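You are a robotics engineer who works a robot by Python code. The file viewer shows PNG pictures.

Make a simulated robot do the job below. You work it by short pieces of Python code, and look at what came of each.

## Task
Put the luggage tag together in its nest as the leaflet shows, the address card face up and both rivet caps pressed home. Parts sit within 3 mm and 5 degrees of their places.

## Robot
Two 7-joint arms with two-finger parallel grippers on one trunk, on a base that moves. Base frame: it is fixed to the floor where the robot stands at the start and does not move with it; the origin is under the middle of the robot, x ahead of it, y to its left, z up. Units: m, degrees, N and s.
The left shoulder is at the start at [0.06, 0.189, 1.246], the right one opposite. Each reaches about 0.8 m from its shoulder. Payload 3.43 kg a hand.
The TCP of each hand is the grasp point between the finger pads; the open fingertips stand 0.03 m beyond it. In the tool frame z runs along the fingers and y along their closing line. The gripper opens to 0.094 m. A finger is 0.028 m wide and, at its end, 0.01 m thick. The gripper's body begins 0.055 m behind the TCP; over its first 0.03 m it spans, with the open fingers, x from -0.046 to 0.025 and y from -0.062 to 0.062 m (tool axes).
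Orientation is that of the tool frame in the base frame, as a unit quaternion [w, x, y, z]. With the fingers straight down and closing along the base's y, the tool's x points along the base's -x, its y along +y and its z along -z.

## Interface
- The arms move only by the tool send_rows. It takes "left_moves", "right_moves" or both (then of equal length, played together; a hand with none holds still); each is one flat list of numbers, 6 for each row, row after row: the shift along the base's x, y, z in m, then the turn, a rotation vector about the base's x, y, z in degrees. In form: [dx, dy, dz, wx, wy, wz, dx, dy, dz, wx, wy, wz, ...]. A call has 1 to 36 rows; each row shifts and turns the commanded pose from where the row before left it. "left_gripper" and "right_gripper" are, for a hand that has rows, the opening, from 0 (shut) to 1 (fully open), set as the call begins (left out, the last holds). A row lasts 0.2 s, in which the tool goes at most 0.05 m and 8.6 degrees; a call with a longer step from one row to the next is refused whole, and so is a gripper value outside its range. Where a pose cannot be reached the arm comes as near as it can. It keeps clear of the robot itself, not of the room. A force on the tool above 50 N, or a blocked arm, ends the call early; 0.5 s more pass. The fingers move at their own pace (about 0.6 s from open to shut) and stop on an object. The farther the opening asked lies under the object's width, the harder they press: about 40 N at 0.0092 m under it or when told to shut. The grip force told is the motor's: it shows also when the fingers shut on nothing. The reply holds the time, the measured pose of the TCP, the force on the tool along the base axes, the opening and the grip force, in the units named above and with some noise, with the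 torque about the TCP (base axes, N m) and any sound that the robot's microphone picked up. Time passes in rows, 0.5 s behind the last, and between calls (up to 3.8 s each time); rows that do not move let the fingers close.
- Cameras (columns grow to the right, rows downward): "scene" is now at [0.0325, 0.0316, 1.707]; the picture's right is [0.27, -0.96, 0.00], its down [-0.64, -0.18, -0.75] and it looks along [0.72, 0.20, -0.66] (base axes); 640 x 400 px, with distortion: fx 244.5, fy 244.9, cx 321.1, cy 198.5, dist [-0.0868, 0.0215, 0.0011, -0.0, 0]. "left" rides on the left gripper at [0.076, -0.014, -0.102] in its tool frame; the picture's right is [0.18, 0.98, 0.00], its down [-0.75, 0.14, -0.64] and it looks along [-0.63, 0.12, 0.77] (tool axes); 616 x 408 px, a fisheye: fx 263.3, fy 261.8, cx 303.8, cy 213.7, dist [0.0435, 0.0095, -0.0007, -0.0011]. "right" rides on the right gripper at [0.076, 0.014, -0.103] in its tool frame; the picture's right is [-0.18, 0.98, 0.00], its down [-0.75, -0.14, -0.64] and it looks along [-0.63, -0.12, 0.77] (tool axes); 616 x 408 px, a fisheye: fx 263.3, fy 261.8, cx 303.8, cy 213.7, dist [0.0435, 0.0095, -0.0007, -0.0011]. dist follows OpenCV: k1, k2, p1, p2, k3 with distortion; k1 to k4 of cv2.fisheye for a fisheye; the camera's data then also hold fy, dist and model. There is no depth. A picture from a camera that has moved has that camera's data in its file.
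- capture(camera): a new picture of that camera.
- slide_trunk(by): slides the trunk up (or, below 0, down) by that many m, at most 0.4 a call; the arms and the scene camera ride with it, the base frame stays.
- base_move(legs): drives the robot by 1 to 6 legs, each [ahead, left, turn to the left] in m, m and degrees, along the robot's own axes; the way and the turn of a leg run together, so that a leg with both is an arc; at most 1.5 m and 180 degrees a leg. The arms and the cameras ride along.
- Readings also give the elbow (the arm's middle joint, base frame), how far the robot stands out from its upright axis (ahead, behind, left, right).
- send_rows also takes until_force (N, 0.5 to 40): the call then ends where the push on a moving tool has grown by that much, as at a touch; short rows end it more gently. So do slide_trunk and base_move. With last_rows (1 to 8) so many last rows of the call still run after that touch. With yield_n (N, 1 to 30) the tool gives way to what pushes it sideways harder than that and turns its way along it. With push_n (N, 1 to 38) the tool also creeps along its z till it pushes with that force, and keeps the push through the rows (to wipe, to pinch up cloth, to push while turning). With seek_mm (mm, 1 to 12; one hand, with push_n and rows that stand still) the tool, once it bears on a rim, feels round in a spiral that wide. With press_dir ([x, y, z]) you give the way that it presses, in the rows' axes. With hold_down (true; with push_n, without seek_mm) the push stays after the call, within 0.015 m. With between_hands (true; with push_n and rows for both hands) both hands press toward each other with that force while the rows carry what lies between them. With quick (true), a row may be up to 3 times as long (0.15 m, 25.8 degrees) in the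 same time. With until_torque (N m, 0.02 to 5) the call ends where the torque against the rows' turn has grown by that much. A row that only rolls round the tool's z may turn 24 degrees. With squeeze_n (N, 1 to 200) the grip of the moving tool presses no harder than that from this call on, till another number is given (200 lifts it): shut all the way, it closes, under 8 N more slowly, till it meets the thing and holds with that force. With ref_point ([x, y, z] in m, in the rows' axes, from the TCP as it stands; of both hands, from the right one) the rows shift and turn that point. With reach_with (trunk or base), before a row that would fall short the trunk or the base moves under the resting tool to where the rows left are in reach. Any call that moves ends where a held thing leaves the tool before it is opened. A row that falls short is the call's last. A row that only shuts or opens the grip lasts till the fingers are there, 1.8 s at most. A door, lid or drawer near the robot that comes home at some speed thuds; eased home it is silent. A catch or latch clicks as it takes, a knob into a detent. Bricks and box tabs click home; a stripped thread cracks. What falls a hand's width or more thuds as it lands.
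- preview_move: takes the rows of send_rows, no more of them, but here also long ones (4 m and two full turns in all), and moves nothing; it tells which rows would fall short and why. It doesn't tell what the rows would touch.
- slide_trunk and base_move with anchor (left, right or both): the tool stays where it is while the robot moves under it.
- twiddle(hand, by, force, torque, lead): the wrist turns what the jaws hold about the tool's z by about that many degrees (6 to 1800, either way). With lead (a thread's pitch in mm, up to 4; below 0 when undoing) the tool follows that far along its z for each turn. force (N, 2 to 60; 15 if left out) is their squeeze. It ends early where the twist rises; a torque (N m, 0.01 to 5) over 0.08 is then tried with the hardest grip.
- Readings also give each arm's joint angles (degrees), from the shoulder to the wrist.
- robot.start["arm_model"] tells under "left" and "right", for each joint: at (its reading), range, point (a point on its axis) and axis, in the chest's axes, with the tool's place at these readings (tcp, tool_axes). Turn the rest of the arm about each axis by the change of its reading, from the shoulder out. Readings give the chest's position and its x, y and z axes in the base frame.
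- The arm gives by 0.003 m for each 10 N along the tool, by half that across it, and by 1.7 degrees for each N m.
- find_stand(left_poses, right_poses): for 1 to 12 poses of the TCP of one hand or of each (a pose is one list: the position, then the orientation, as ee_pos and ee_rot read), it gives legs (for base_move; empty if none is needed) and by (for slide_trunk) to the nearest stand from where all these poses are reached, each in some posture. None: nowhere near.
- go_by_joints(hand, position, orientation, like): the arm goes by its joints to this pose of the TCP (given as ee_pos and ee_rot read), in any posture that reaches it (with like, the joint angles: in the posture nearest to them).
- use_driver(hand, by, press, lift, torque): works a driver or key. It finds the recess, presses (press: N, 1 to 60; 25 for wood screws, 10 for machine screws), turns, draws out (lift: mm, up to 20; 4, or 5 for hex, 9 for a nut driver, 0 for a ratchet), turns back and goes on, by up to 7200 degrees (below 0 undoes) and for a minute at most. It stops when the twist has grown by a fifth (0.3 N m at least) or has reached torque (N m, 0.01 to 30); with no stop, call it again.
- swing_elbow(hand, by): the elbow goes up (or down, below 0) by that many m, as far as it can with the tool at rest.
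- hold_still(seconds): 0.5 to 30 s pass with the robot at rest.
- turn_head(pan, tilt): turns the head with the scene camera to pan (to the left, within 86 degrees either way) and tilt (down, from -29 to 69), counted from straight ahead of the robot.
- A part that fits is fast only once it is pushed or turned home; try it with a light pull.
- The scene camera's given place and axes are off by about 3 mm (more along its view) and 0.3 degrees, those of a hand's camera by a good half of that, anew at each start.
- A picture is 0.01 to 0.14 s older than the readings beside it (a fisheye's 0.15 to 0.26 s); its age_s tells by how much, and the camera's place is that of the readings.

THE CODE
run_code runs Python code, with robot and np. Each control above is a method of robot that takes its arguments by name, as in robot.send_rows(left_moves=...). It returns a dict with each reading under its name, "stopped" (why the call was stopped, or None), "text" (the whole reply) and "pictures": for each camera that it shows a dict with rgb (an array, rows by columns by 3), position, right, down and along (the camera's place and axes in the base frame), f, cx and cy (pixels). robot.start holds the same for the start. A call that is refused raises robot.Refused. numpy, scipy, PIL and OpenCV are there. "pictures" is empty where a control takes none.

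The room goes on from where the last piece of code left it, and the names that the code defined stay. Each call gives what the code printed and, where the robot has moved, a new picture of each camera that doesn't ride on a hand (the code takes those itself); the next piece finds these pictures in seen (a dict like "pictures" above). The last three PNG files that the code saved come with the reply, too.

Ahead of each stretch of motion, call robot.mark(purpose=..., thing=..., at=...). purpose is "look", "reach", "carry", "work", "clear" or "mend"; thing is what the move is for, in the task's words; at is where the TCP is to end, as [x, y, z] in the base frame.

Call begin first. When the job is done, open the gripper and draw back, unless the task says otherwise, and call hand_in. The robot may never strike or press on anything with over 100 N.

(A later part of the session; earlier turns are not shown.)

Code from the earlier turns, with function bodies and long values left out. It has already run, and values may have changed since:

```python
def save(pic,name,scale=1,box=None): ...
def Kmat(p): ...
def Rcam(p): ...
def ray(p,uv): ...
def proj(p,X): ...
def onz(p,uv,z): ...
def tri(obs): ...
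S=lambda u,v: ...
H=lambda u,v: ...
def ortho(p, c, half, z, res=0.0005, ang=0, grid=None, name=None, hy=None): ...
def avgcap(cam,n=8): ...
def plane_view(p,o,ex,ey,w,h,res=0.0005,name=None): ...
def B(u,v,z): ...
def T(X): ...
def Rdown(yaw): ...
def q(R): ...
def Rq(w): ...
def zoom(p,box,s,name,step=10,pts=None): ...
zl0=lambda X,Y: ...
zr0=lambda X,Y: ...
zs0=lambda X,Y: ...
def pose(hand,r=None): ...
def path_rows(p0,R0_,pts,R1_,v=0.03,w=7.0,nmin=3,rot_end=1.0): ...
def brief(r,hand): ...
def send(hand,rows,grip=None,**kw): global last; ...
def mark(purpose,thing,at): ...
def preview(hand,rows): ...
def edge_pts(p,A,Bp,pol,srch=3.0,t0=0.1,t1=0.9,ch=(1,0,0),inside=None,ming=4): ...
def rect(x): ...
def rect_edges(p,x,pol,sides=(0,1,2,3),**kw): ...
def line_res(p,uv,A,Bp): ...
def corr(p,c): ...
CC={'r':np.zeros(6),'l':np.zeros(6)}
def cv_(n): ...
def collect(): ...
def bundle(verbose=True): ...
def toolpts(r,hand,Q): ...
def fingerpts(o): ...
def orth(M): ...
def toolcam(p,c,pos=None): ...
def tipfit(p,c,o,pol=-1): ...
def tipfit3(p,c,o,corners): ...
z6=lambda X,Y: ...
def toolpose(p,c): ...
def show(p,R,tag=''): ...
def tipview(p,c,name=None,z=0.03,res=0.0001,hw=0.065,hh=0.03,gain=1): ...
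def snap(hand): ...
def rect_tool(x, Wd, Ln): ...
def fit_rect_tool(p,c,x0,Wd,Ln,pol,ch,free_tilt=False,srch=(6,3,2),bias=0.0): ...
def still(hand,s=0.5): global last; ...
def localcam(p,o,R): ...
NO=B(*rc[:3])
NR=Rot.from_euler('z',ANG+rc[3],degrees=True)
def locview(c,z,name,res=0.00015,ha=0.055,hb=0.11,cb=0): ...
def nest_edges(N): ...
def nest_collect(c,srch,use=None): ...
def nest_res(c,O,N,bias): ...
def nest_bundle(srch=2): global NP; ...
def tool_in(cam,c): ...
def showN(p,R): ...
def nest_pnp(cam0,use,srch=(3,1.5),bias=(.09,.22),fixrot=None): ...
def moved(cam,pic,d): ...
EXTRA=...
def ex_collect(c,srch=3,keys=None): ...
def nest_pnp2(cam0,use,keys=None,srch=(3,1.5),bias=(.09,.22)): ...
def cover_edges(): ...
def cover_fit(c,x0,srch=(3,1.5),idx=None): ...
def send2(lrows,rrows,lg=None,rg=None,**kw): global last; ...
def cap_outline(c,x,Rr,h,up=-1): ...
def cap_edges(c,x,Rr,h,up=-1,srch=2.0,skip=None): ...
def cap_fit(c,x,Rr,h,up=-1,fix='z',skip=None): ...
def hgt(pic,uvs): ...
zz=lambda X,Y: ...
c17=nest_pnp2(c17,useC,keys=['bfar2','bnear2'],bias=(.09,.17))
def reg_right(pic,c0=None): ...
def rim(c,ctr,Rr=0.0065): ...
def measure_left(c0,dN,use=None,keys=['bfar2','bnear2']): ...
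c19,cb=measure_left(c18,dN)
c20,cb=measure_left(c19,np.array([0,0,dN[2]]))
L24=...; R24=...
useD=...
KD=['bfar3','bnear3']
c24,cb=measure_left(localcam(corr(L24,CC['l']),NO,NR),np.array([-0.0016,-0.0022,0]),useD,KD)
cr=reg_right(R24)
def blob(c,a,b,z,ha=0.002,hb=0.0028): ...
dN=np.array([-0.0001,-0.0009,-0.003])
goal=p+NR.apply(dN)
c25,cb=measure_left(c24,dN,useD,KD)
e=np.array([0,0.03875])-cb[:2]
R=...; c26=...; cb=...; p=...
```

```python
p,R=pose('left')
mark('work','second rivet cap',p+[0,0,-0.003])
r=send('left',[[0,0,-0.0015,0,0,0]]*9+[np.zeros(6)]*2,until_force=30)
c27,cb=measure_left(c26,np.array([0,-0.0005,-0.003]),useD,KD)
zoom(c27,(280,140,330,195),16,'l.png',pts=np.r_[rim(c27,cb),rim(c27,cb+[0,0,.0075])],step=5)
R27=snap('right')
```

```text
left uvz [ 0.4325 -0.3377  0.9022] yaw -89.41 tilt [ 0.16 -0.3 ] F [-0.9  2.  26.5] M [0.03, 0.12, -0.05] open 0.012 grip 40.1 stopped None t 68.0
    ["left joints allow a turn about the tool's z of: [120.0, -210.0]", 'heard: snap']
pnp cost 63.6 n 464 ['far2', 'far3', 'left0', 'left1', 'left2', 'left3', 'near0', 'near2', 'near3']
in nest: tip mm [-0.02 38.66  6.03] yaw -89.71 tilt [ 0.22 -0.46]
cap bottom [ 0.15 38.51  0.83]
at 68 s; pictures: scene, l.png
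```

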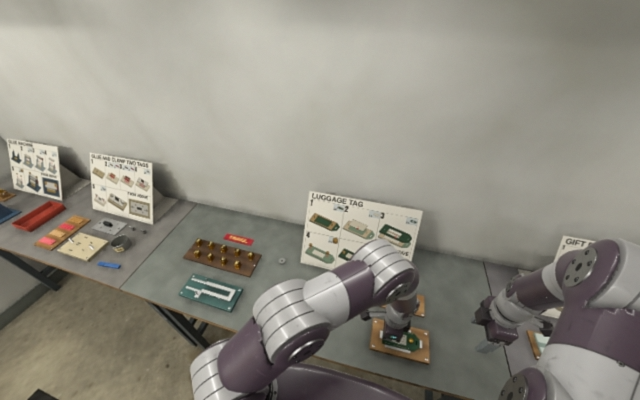

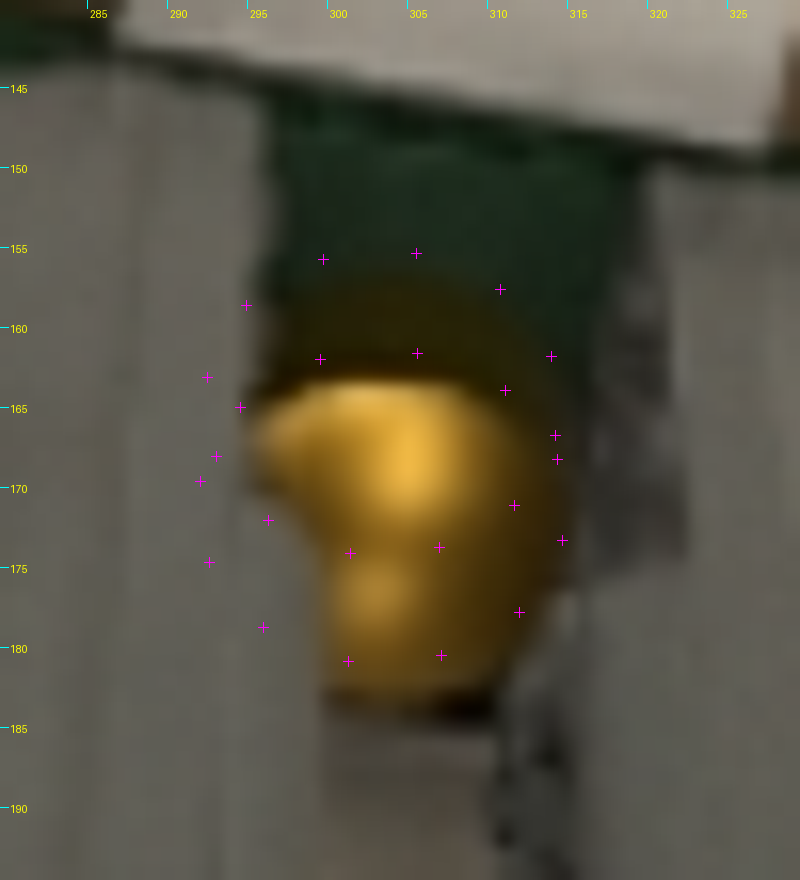

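```python
p,R=pose('left')
mark('work','second rivet cap',p+[0,0,0.0025])
r=send('left',[[0,0,z,0,0,0] for z in (0.003,0.004,0.0026,0.0012,0.0008,0,0,0)])
c28,cb=measure_left(c27,np.array([0,0.0005,0.0017]),useD,KD)
for nm,c in [('pressed',c27),('pulled',c28)]:
    print(nm,[proj(c,np.r_[blob(c,a_,b_,0.003)*1e-3,0.003])[0].round(1) for a_,b_ in [(-0.0248,0.044),(-0.0248,0.0385),(0.0248,0.044)]],'rail corner',proj(c,[-0.03575,0.03975,-0.00075])[0].round(1))
zoom(c27,(220,110,390,220),6,'r.png'); zoom(c28,(220,110,390,220),6,'l.png')
```

```text
left uvz [ 0.4313 -0.3386  0.9046] yaw -89.31 tilt [ 0.01 -0.26] F [ 0.1 -1.9  0. ] M [0.01, -0.02, -0.03] open 0.012 grip 39.8 stopped None t 69.6
    ["left joints allow a turn about the tool's z of: [120.0, -210.0]"]
pnp cost 69.0 n 460 ['far2', 'far3', 'left0', 'left1', 'left2', 'left3', 'near0', 'near2', 'near3']
in nest: tip mm [-0.56 39.21  7.25] yaw -89.54 tilt [ 0.06 -0.53]
cap bottom [-0.41 39.07  2.05]
pressed [array([262.8, 151.6]), array([261.6, 159.7]), array([346.7, 166.6])] rail corner [243.5 152.6]
pulled [array([262.8, 151.5]), array([261.8, 159.7]), array([346.7, 166.6])] rail corner [244.8 152.4]
at 70 s; pictures: scene, r.png, l.png
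```

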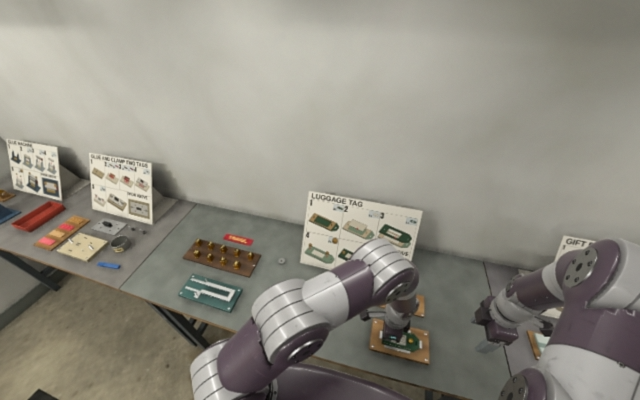

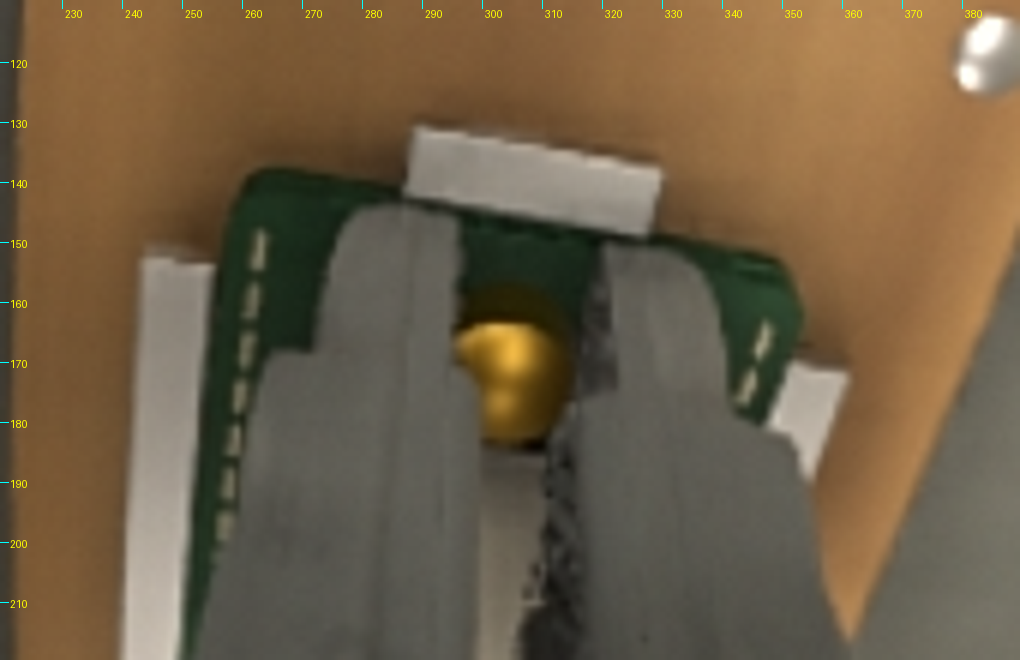

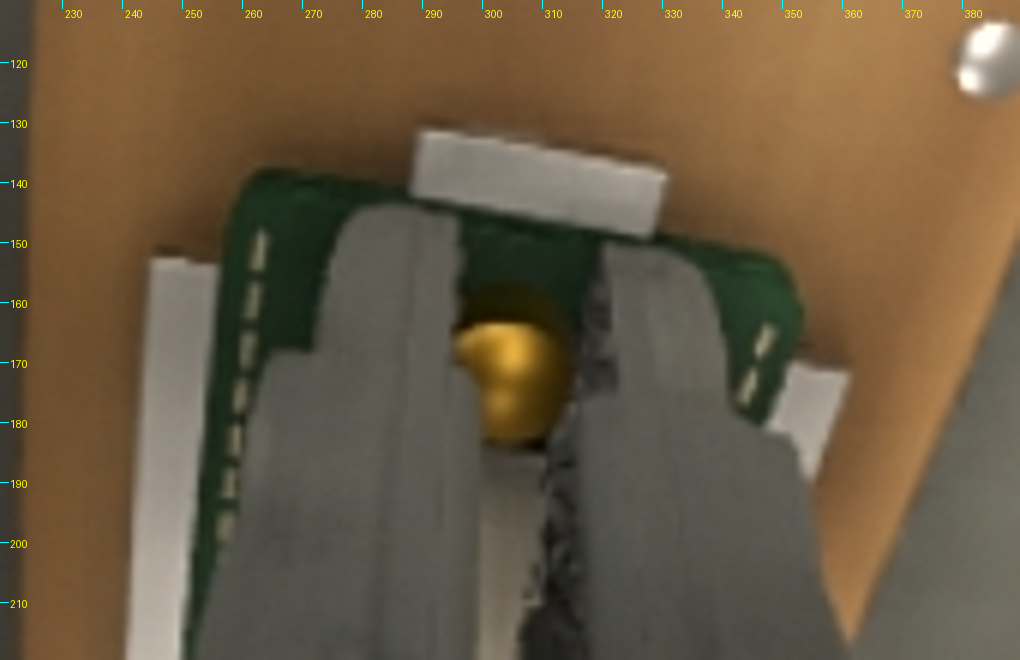

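```python
p,R=pose('left')
mark('work','second rivet cap',p+[0,0,-0.0015])
r=send('left',[np.r_[NR.apply([0.0002,-0.0002,-0.00075]),0,0,0]]*2)
p,R=pose('left'); goal=p+B(0,0.07,0.13)
mark('clear','luggage tag',goal)
r=send('left',np.zeros((1,6)),grip=0.7)
if r['left_opening']>0.03:
    r=send('left',np.r_[path_rows(p,R,[p+[0,0,0.08],goal],R,v=0.035),np.zeros((3,6))])
    L29=snap('left'); R29=snap('right')
    useE={'near0':None,'near1':None,'near3':None,'far1':None,'far2':None,'far3':None,'left0':None,'left2':None,'left3':None}
    c29=nest_pnp2(localcam(corr(L29,CC['l']),NO,NR),useE,keys=['bfar2','bnear2'],bias=(.09,.17))
    cr=reg_right(R29)
    locview(c29,0.003,'l.png'); locview(cr,0.003,'r.png')
    pts=np.concatenate([rim(c29,[0,b_,z_]) for b_ in (-0.039,0.039) for z_ in (0.003,0.0105)])
    zoom(c29,(240,110,370,260),7,'s.png',pts=pts)
```

```text
left uvz [ 0.433  -0.3388  0.9027] yaw -89.31 tilt [-0.05 -0.15] F [-0.1 -0.9  0. ] M [0.0, 0.03, 0.0] open 0.012 grip 40.2 stopped None t 70.2
    ["left joints allow a turn about the tool's z of: [120.0, -210.0]"]
left uvz [ 0.433  -0.3388  0.9025] yaw -89.31 tilt [-0.2  -0.11] F [-1.1 -0.1  1. ] M [0.0, -0.01, 0.01] open 0.0658 grip 0.1 stopped None t 71.1
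    ["left joints allow a turn about the tool's z of: [120.0, -210.0]"]
left uvz [ 0.4323 -0.2689  1.0338] yaw -89.31 tilt [-0.2  -0.11] F [ 0.4 -0.3 -0.3] M [0.0, 0.02, -0.03] open 0.0658 grip 0.0 stopped None t 73.0
    ["left joints allow a turn about the tool's z of: [120.0, -220.0]"]
pnp cost 39.9 n 234 ['far1', 'far2', 'far3', 'left0', 'left2', 'left3', 'near0', 'near1', 'near3']
right reg 20.38639624357895 [-0.0224 -0.0214  0.0312  0.1978 -0.0506  0.1552]
at 73 s; pictures: scene, l.png, r.png, s.png
```

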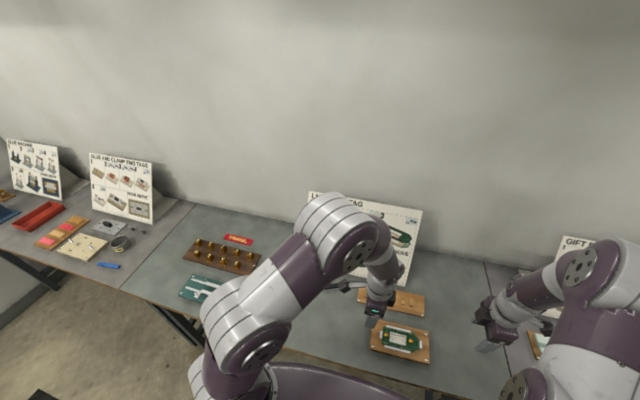

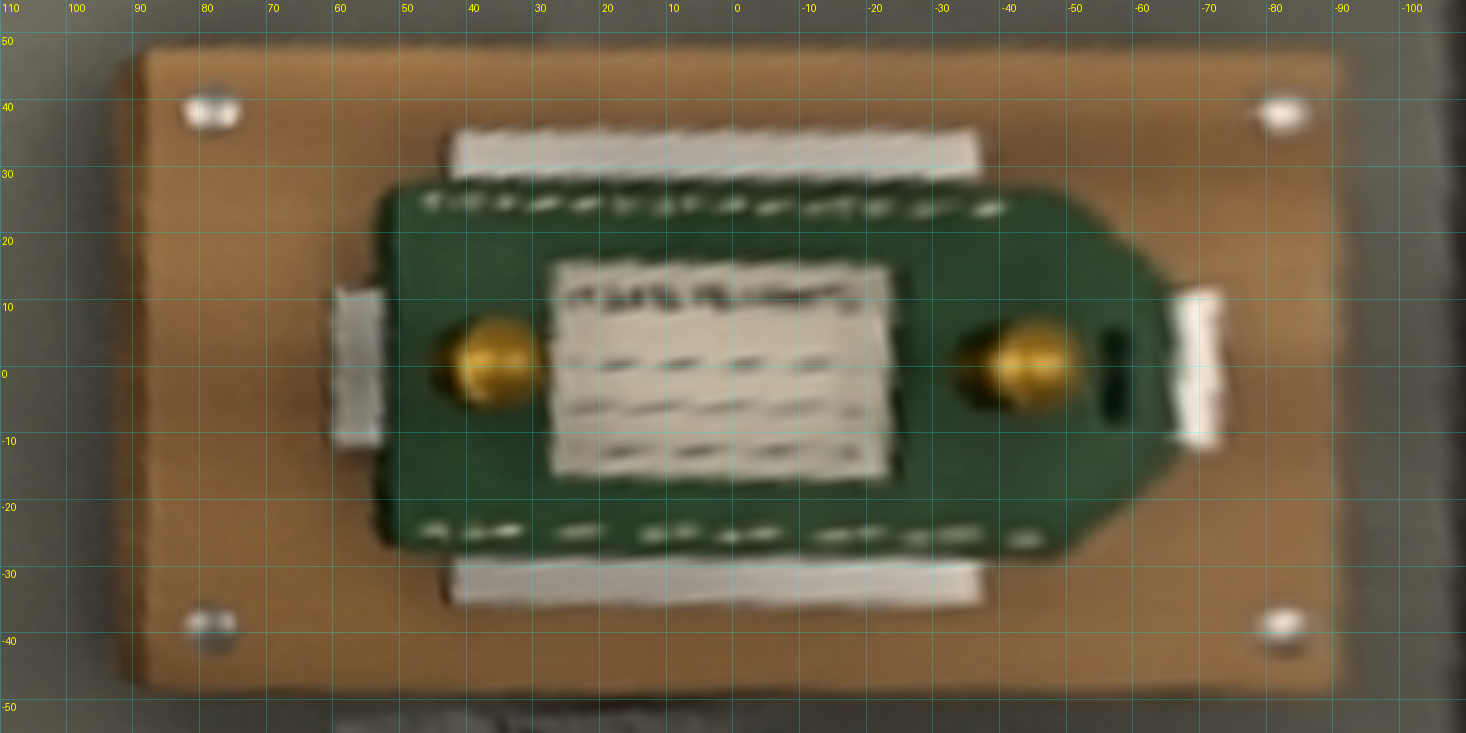

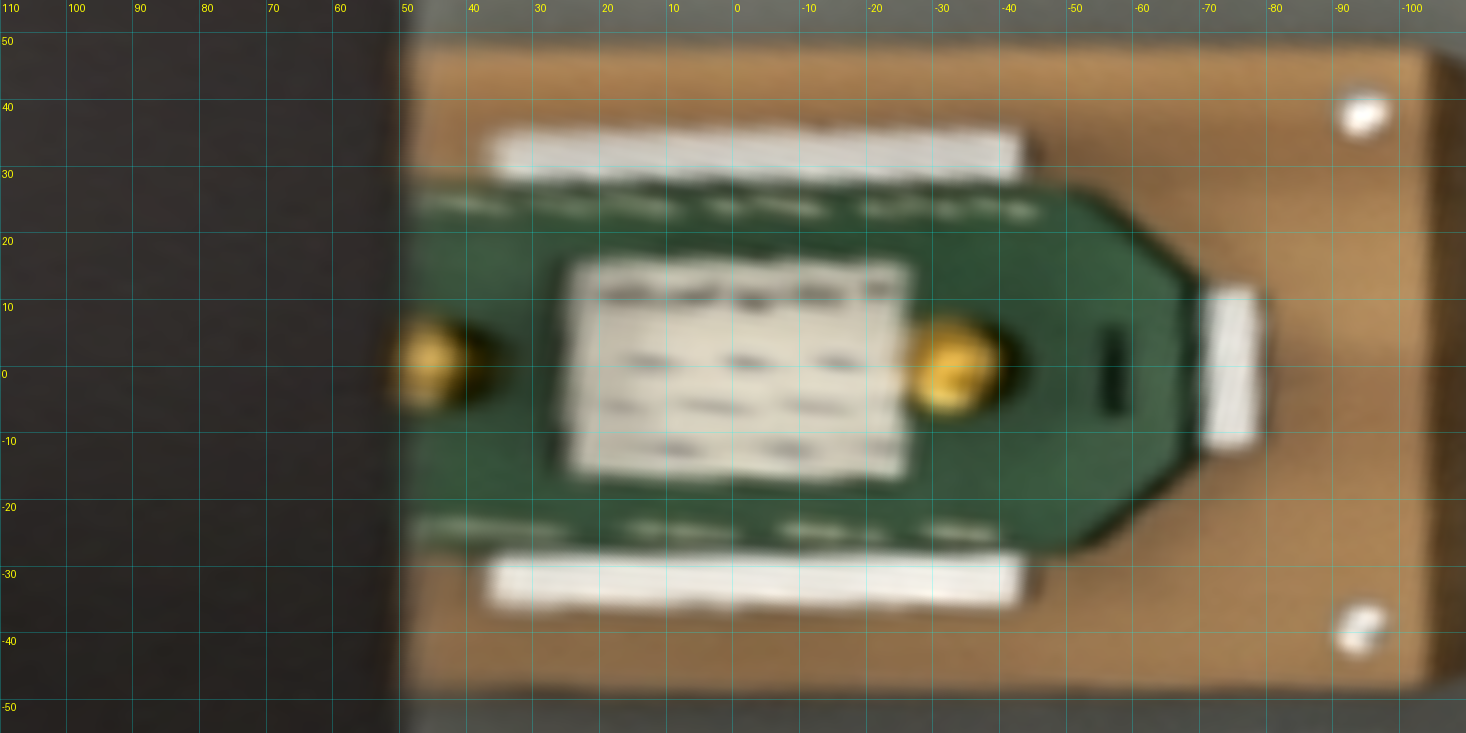

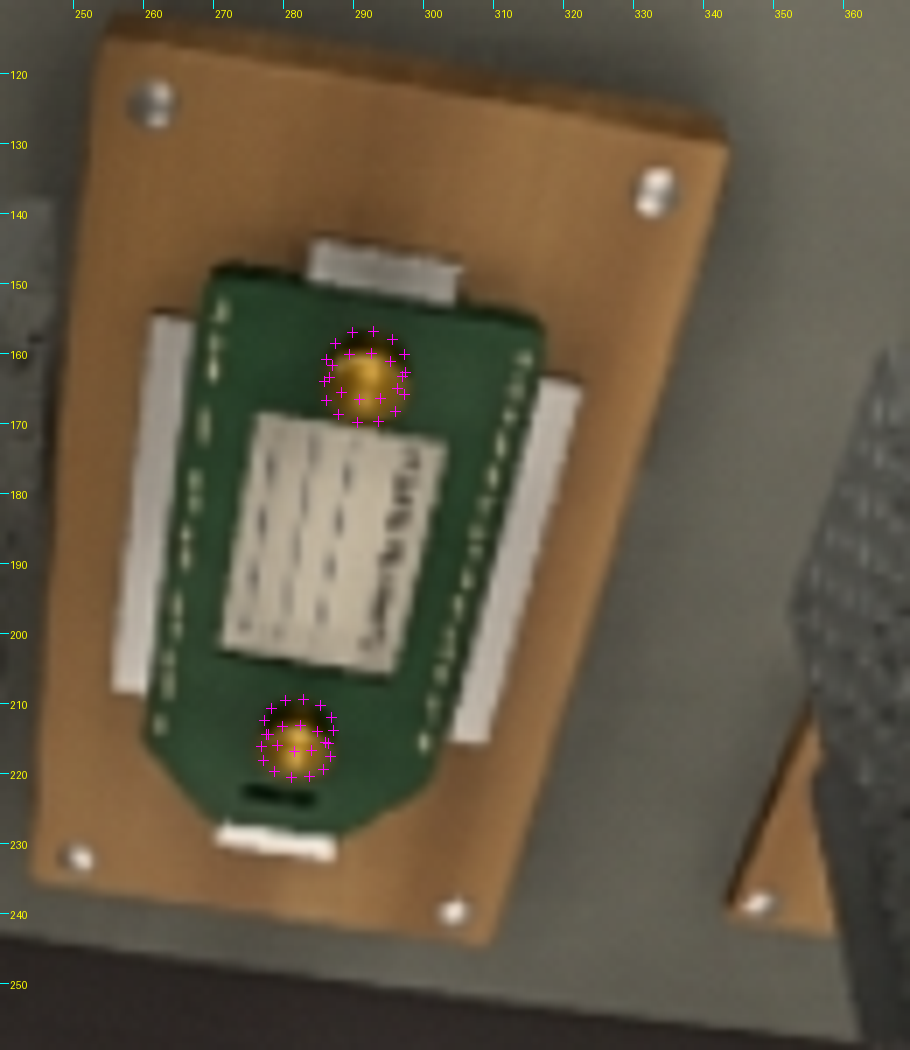

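Request:
hand_in()

```text
Handed in.
```

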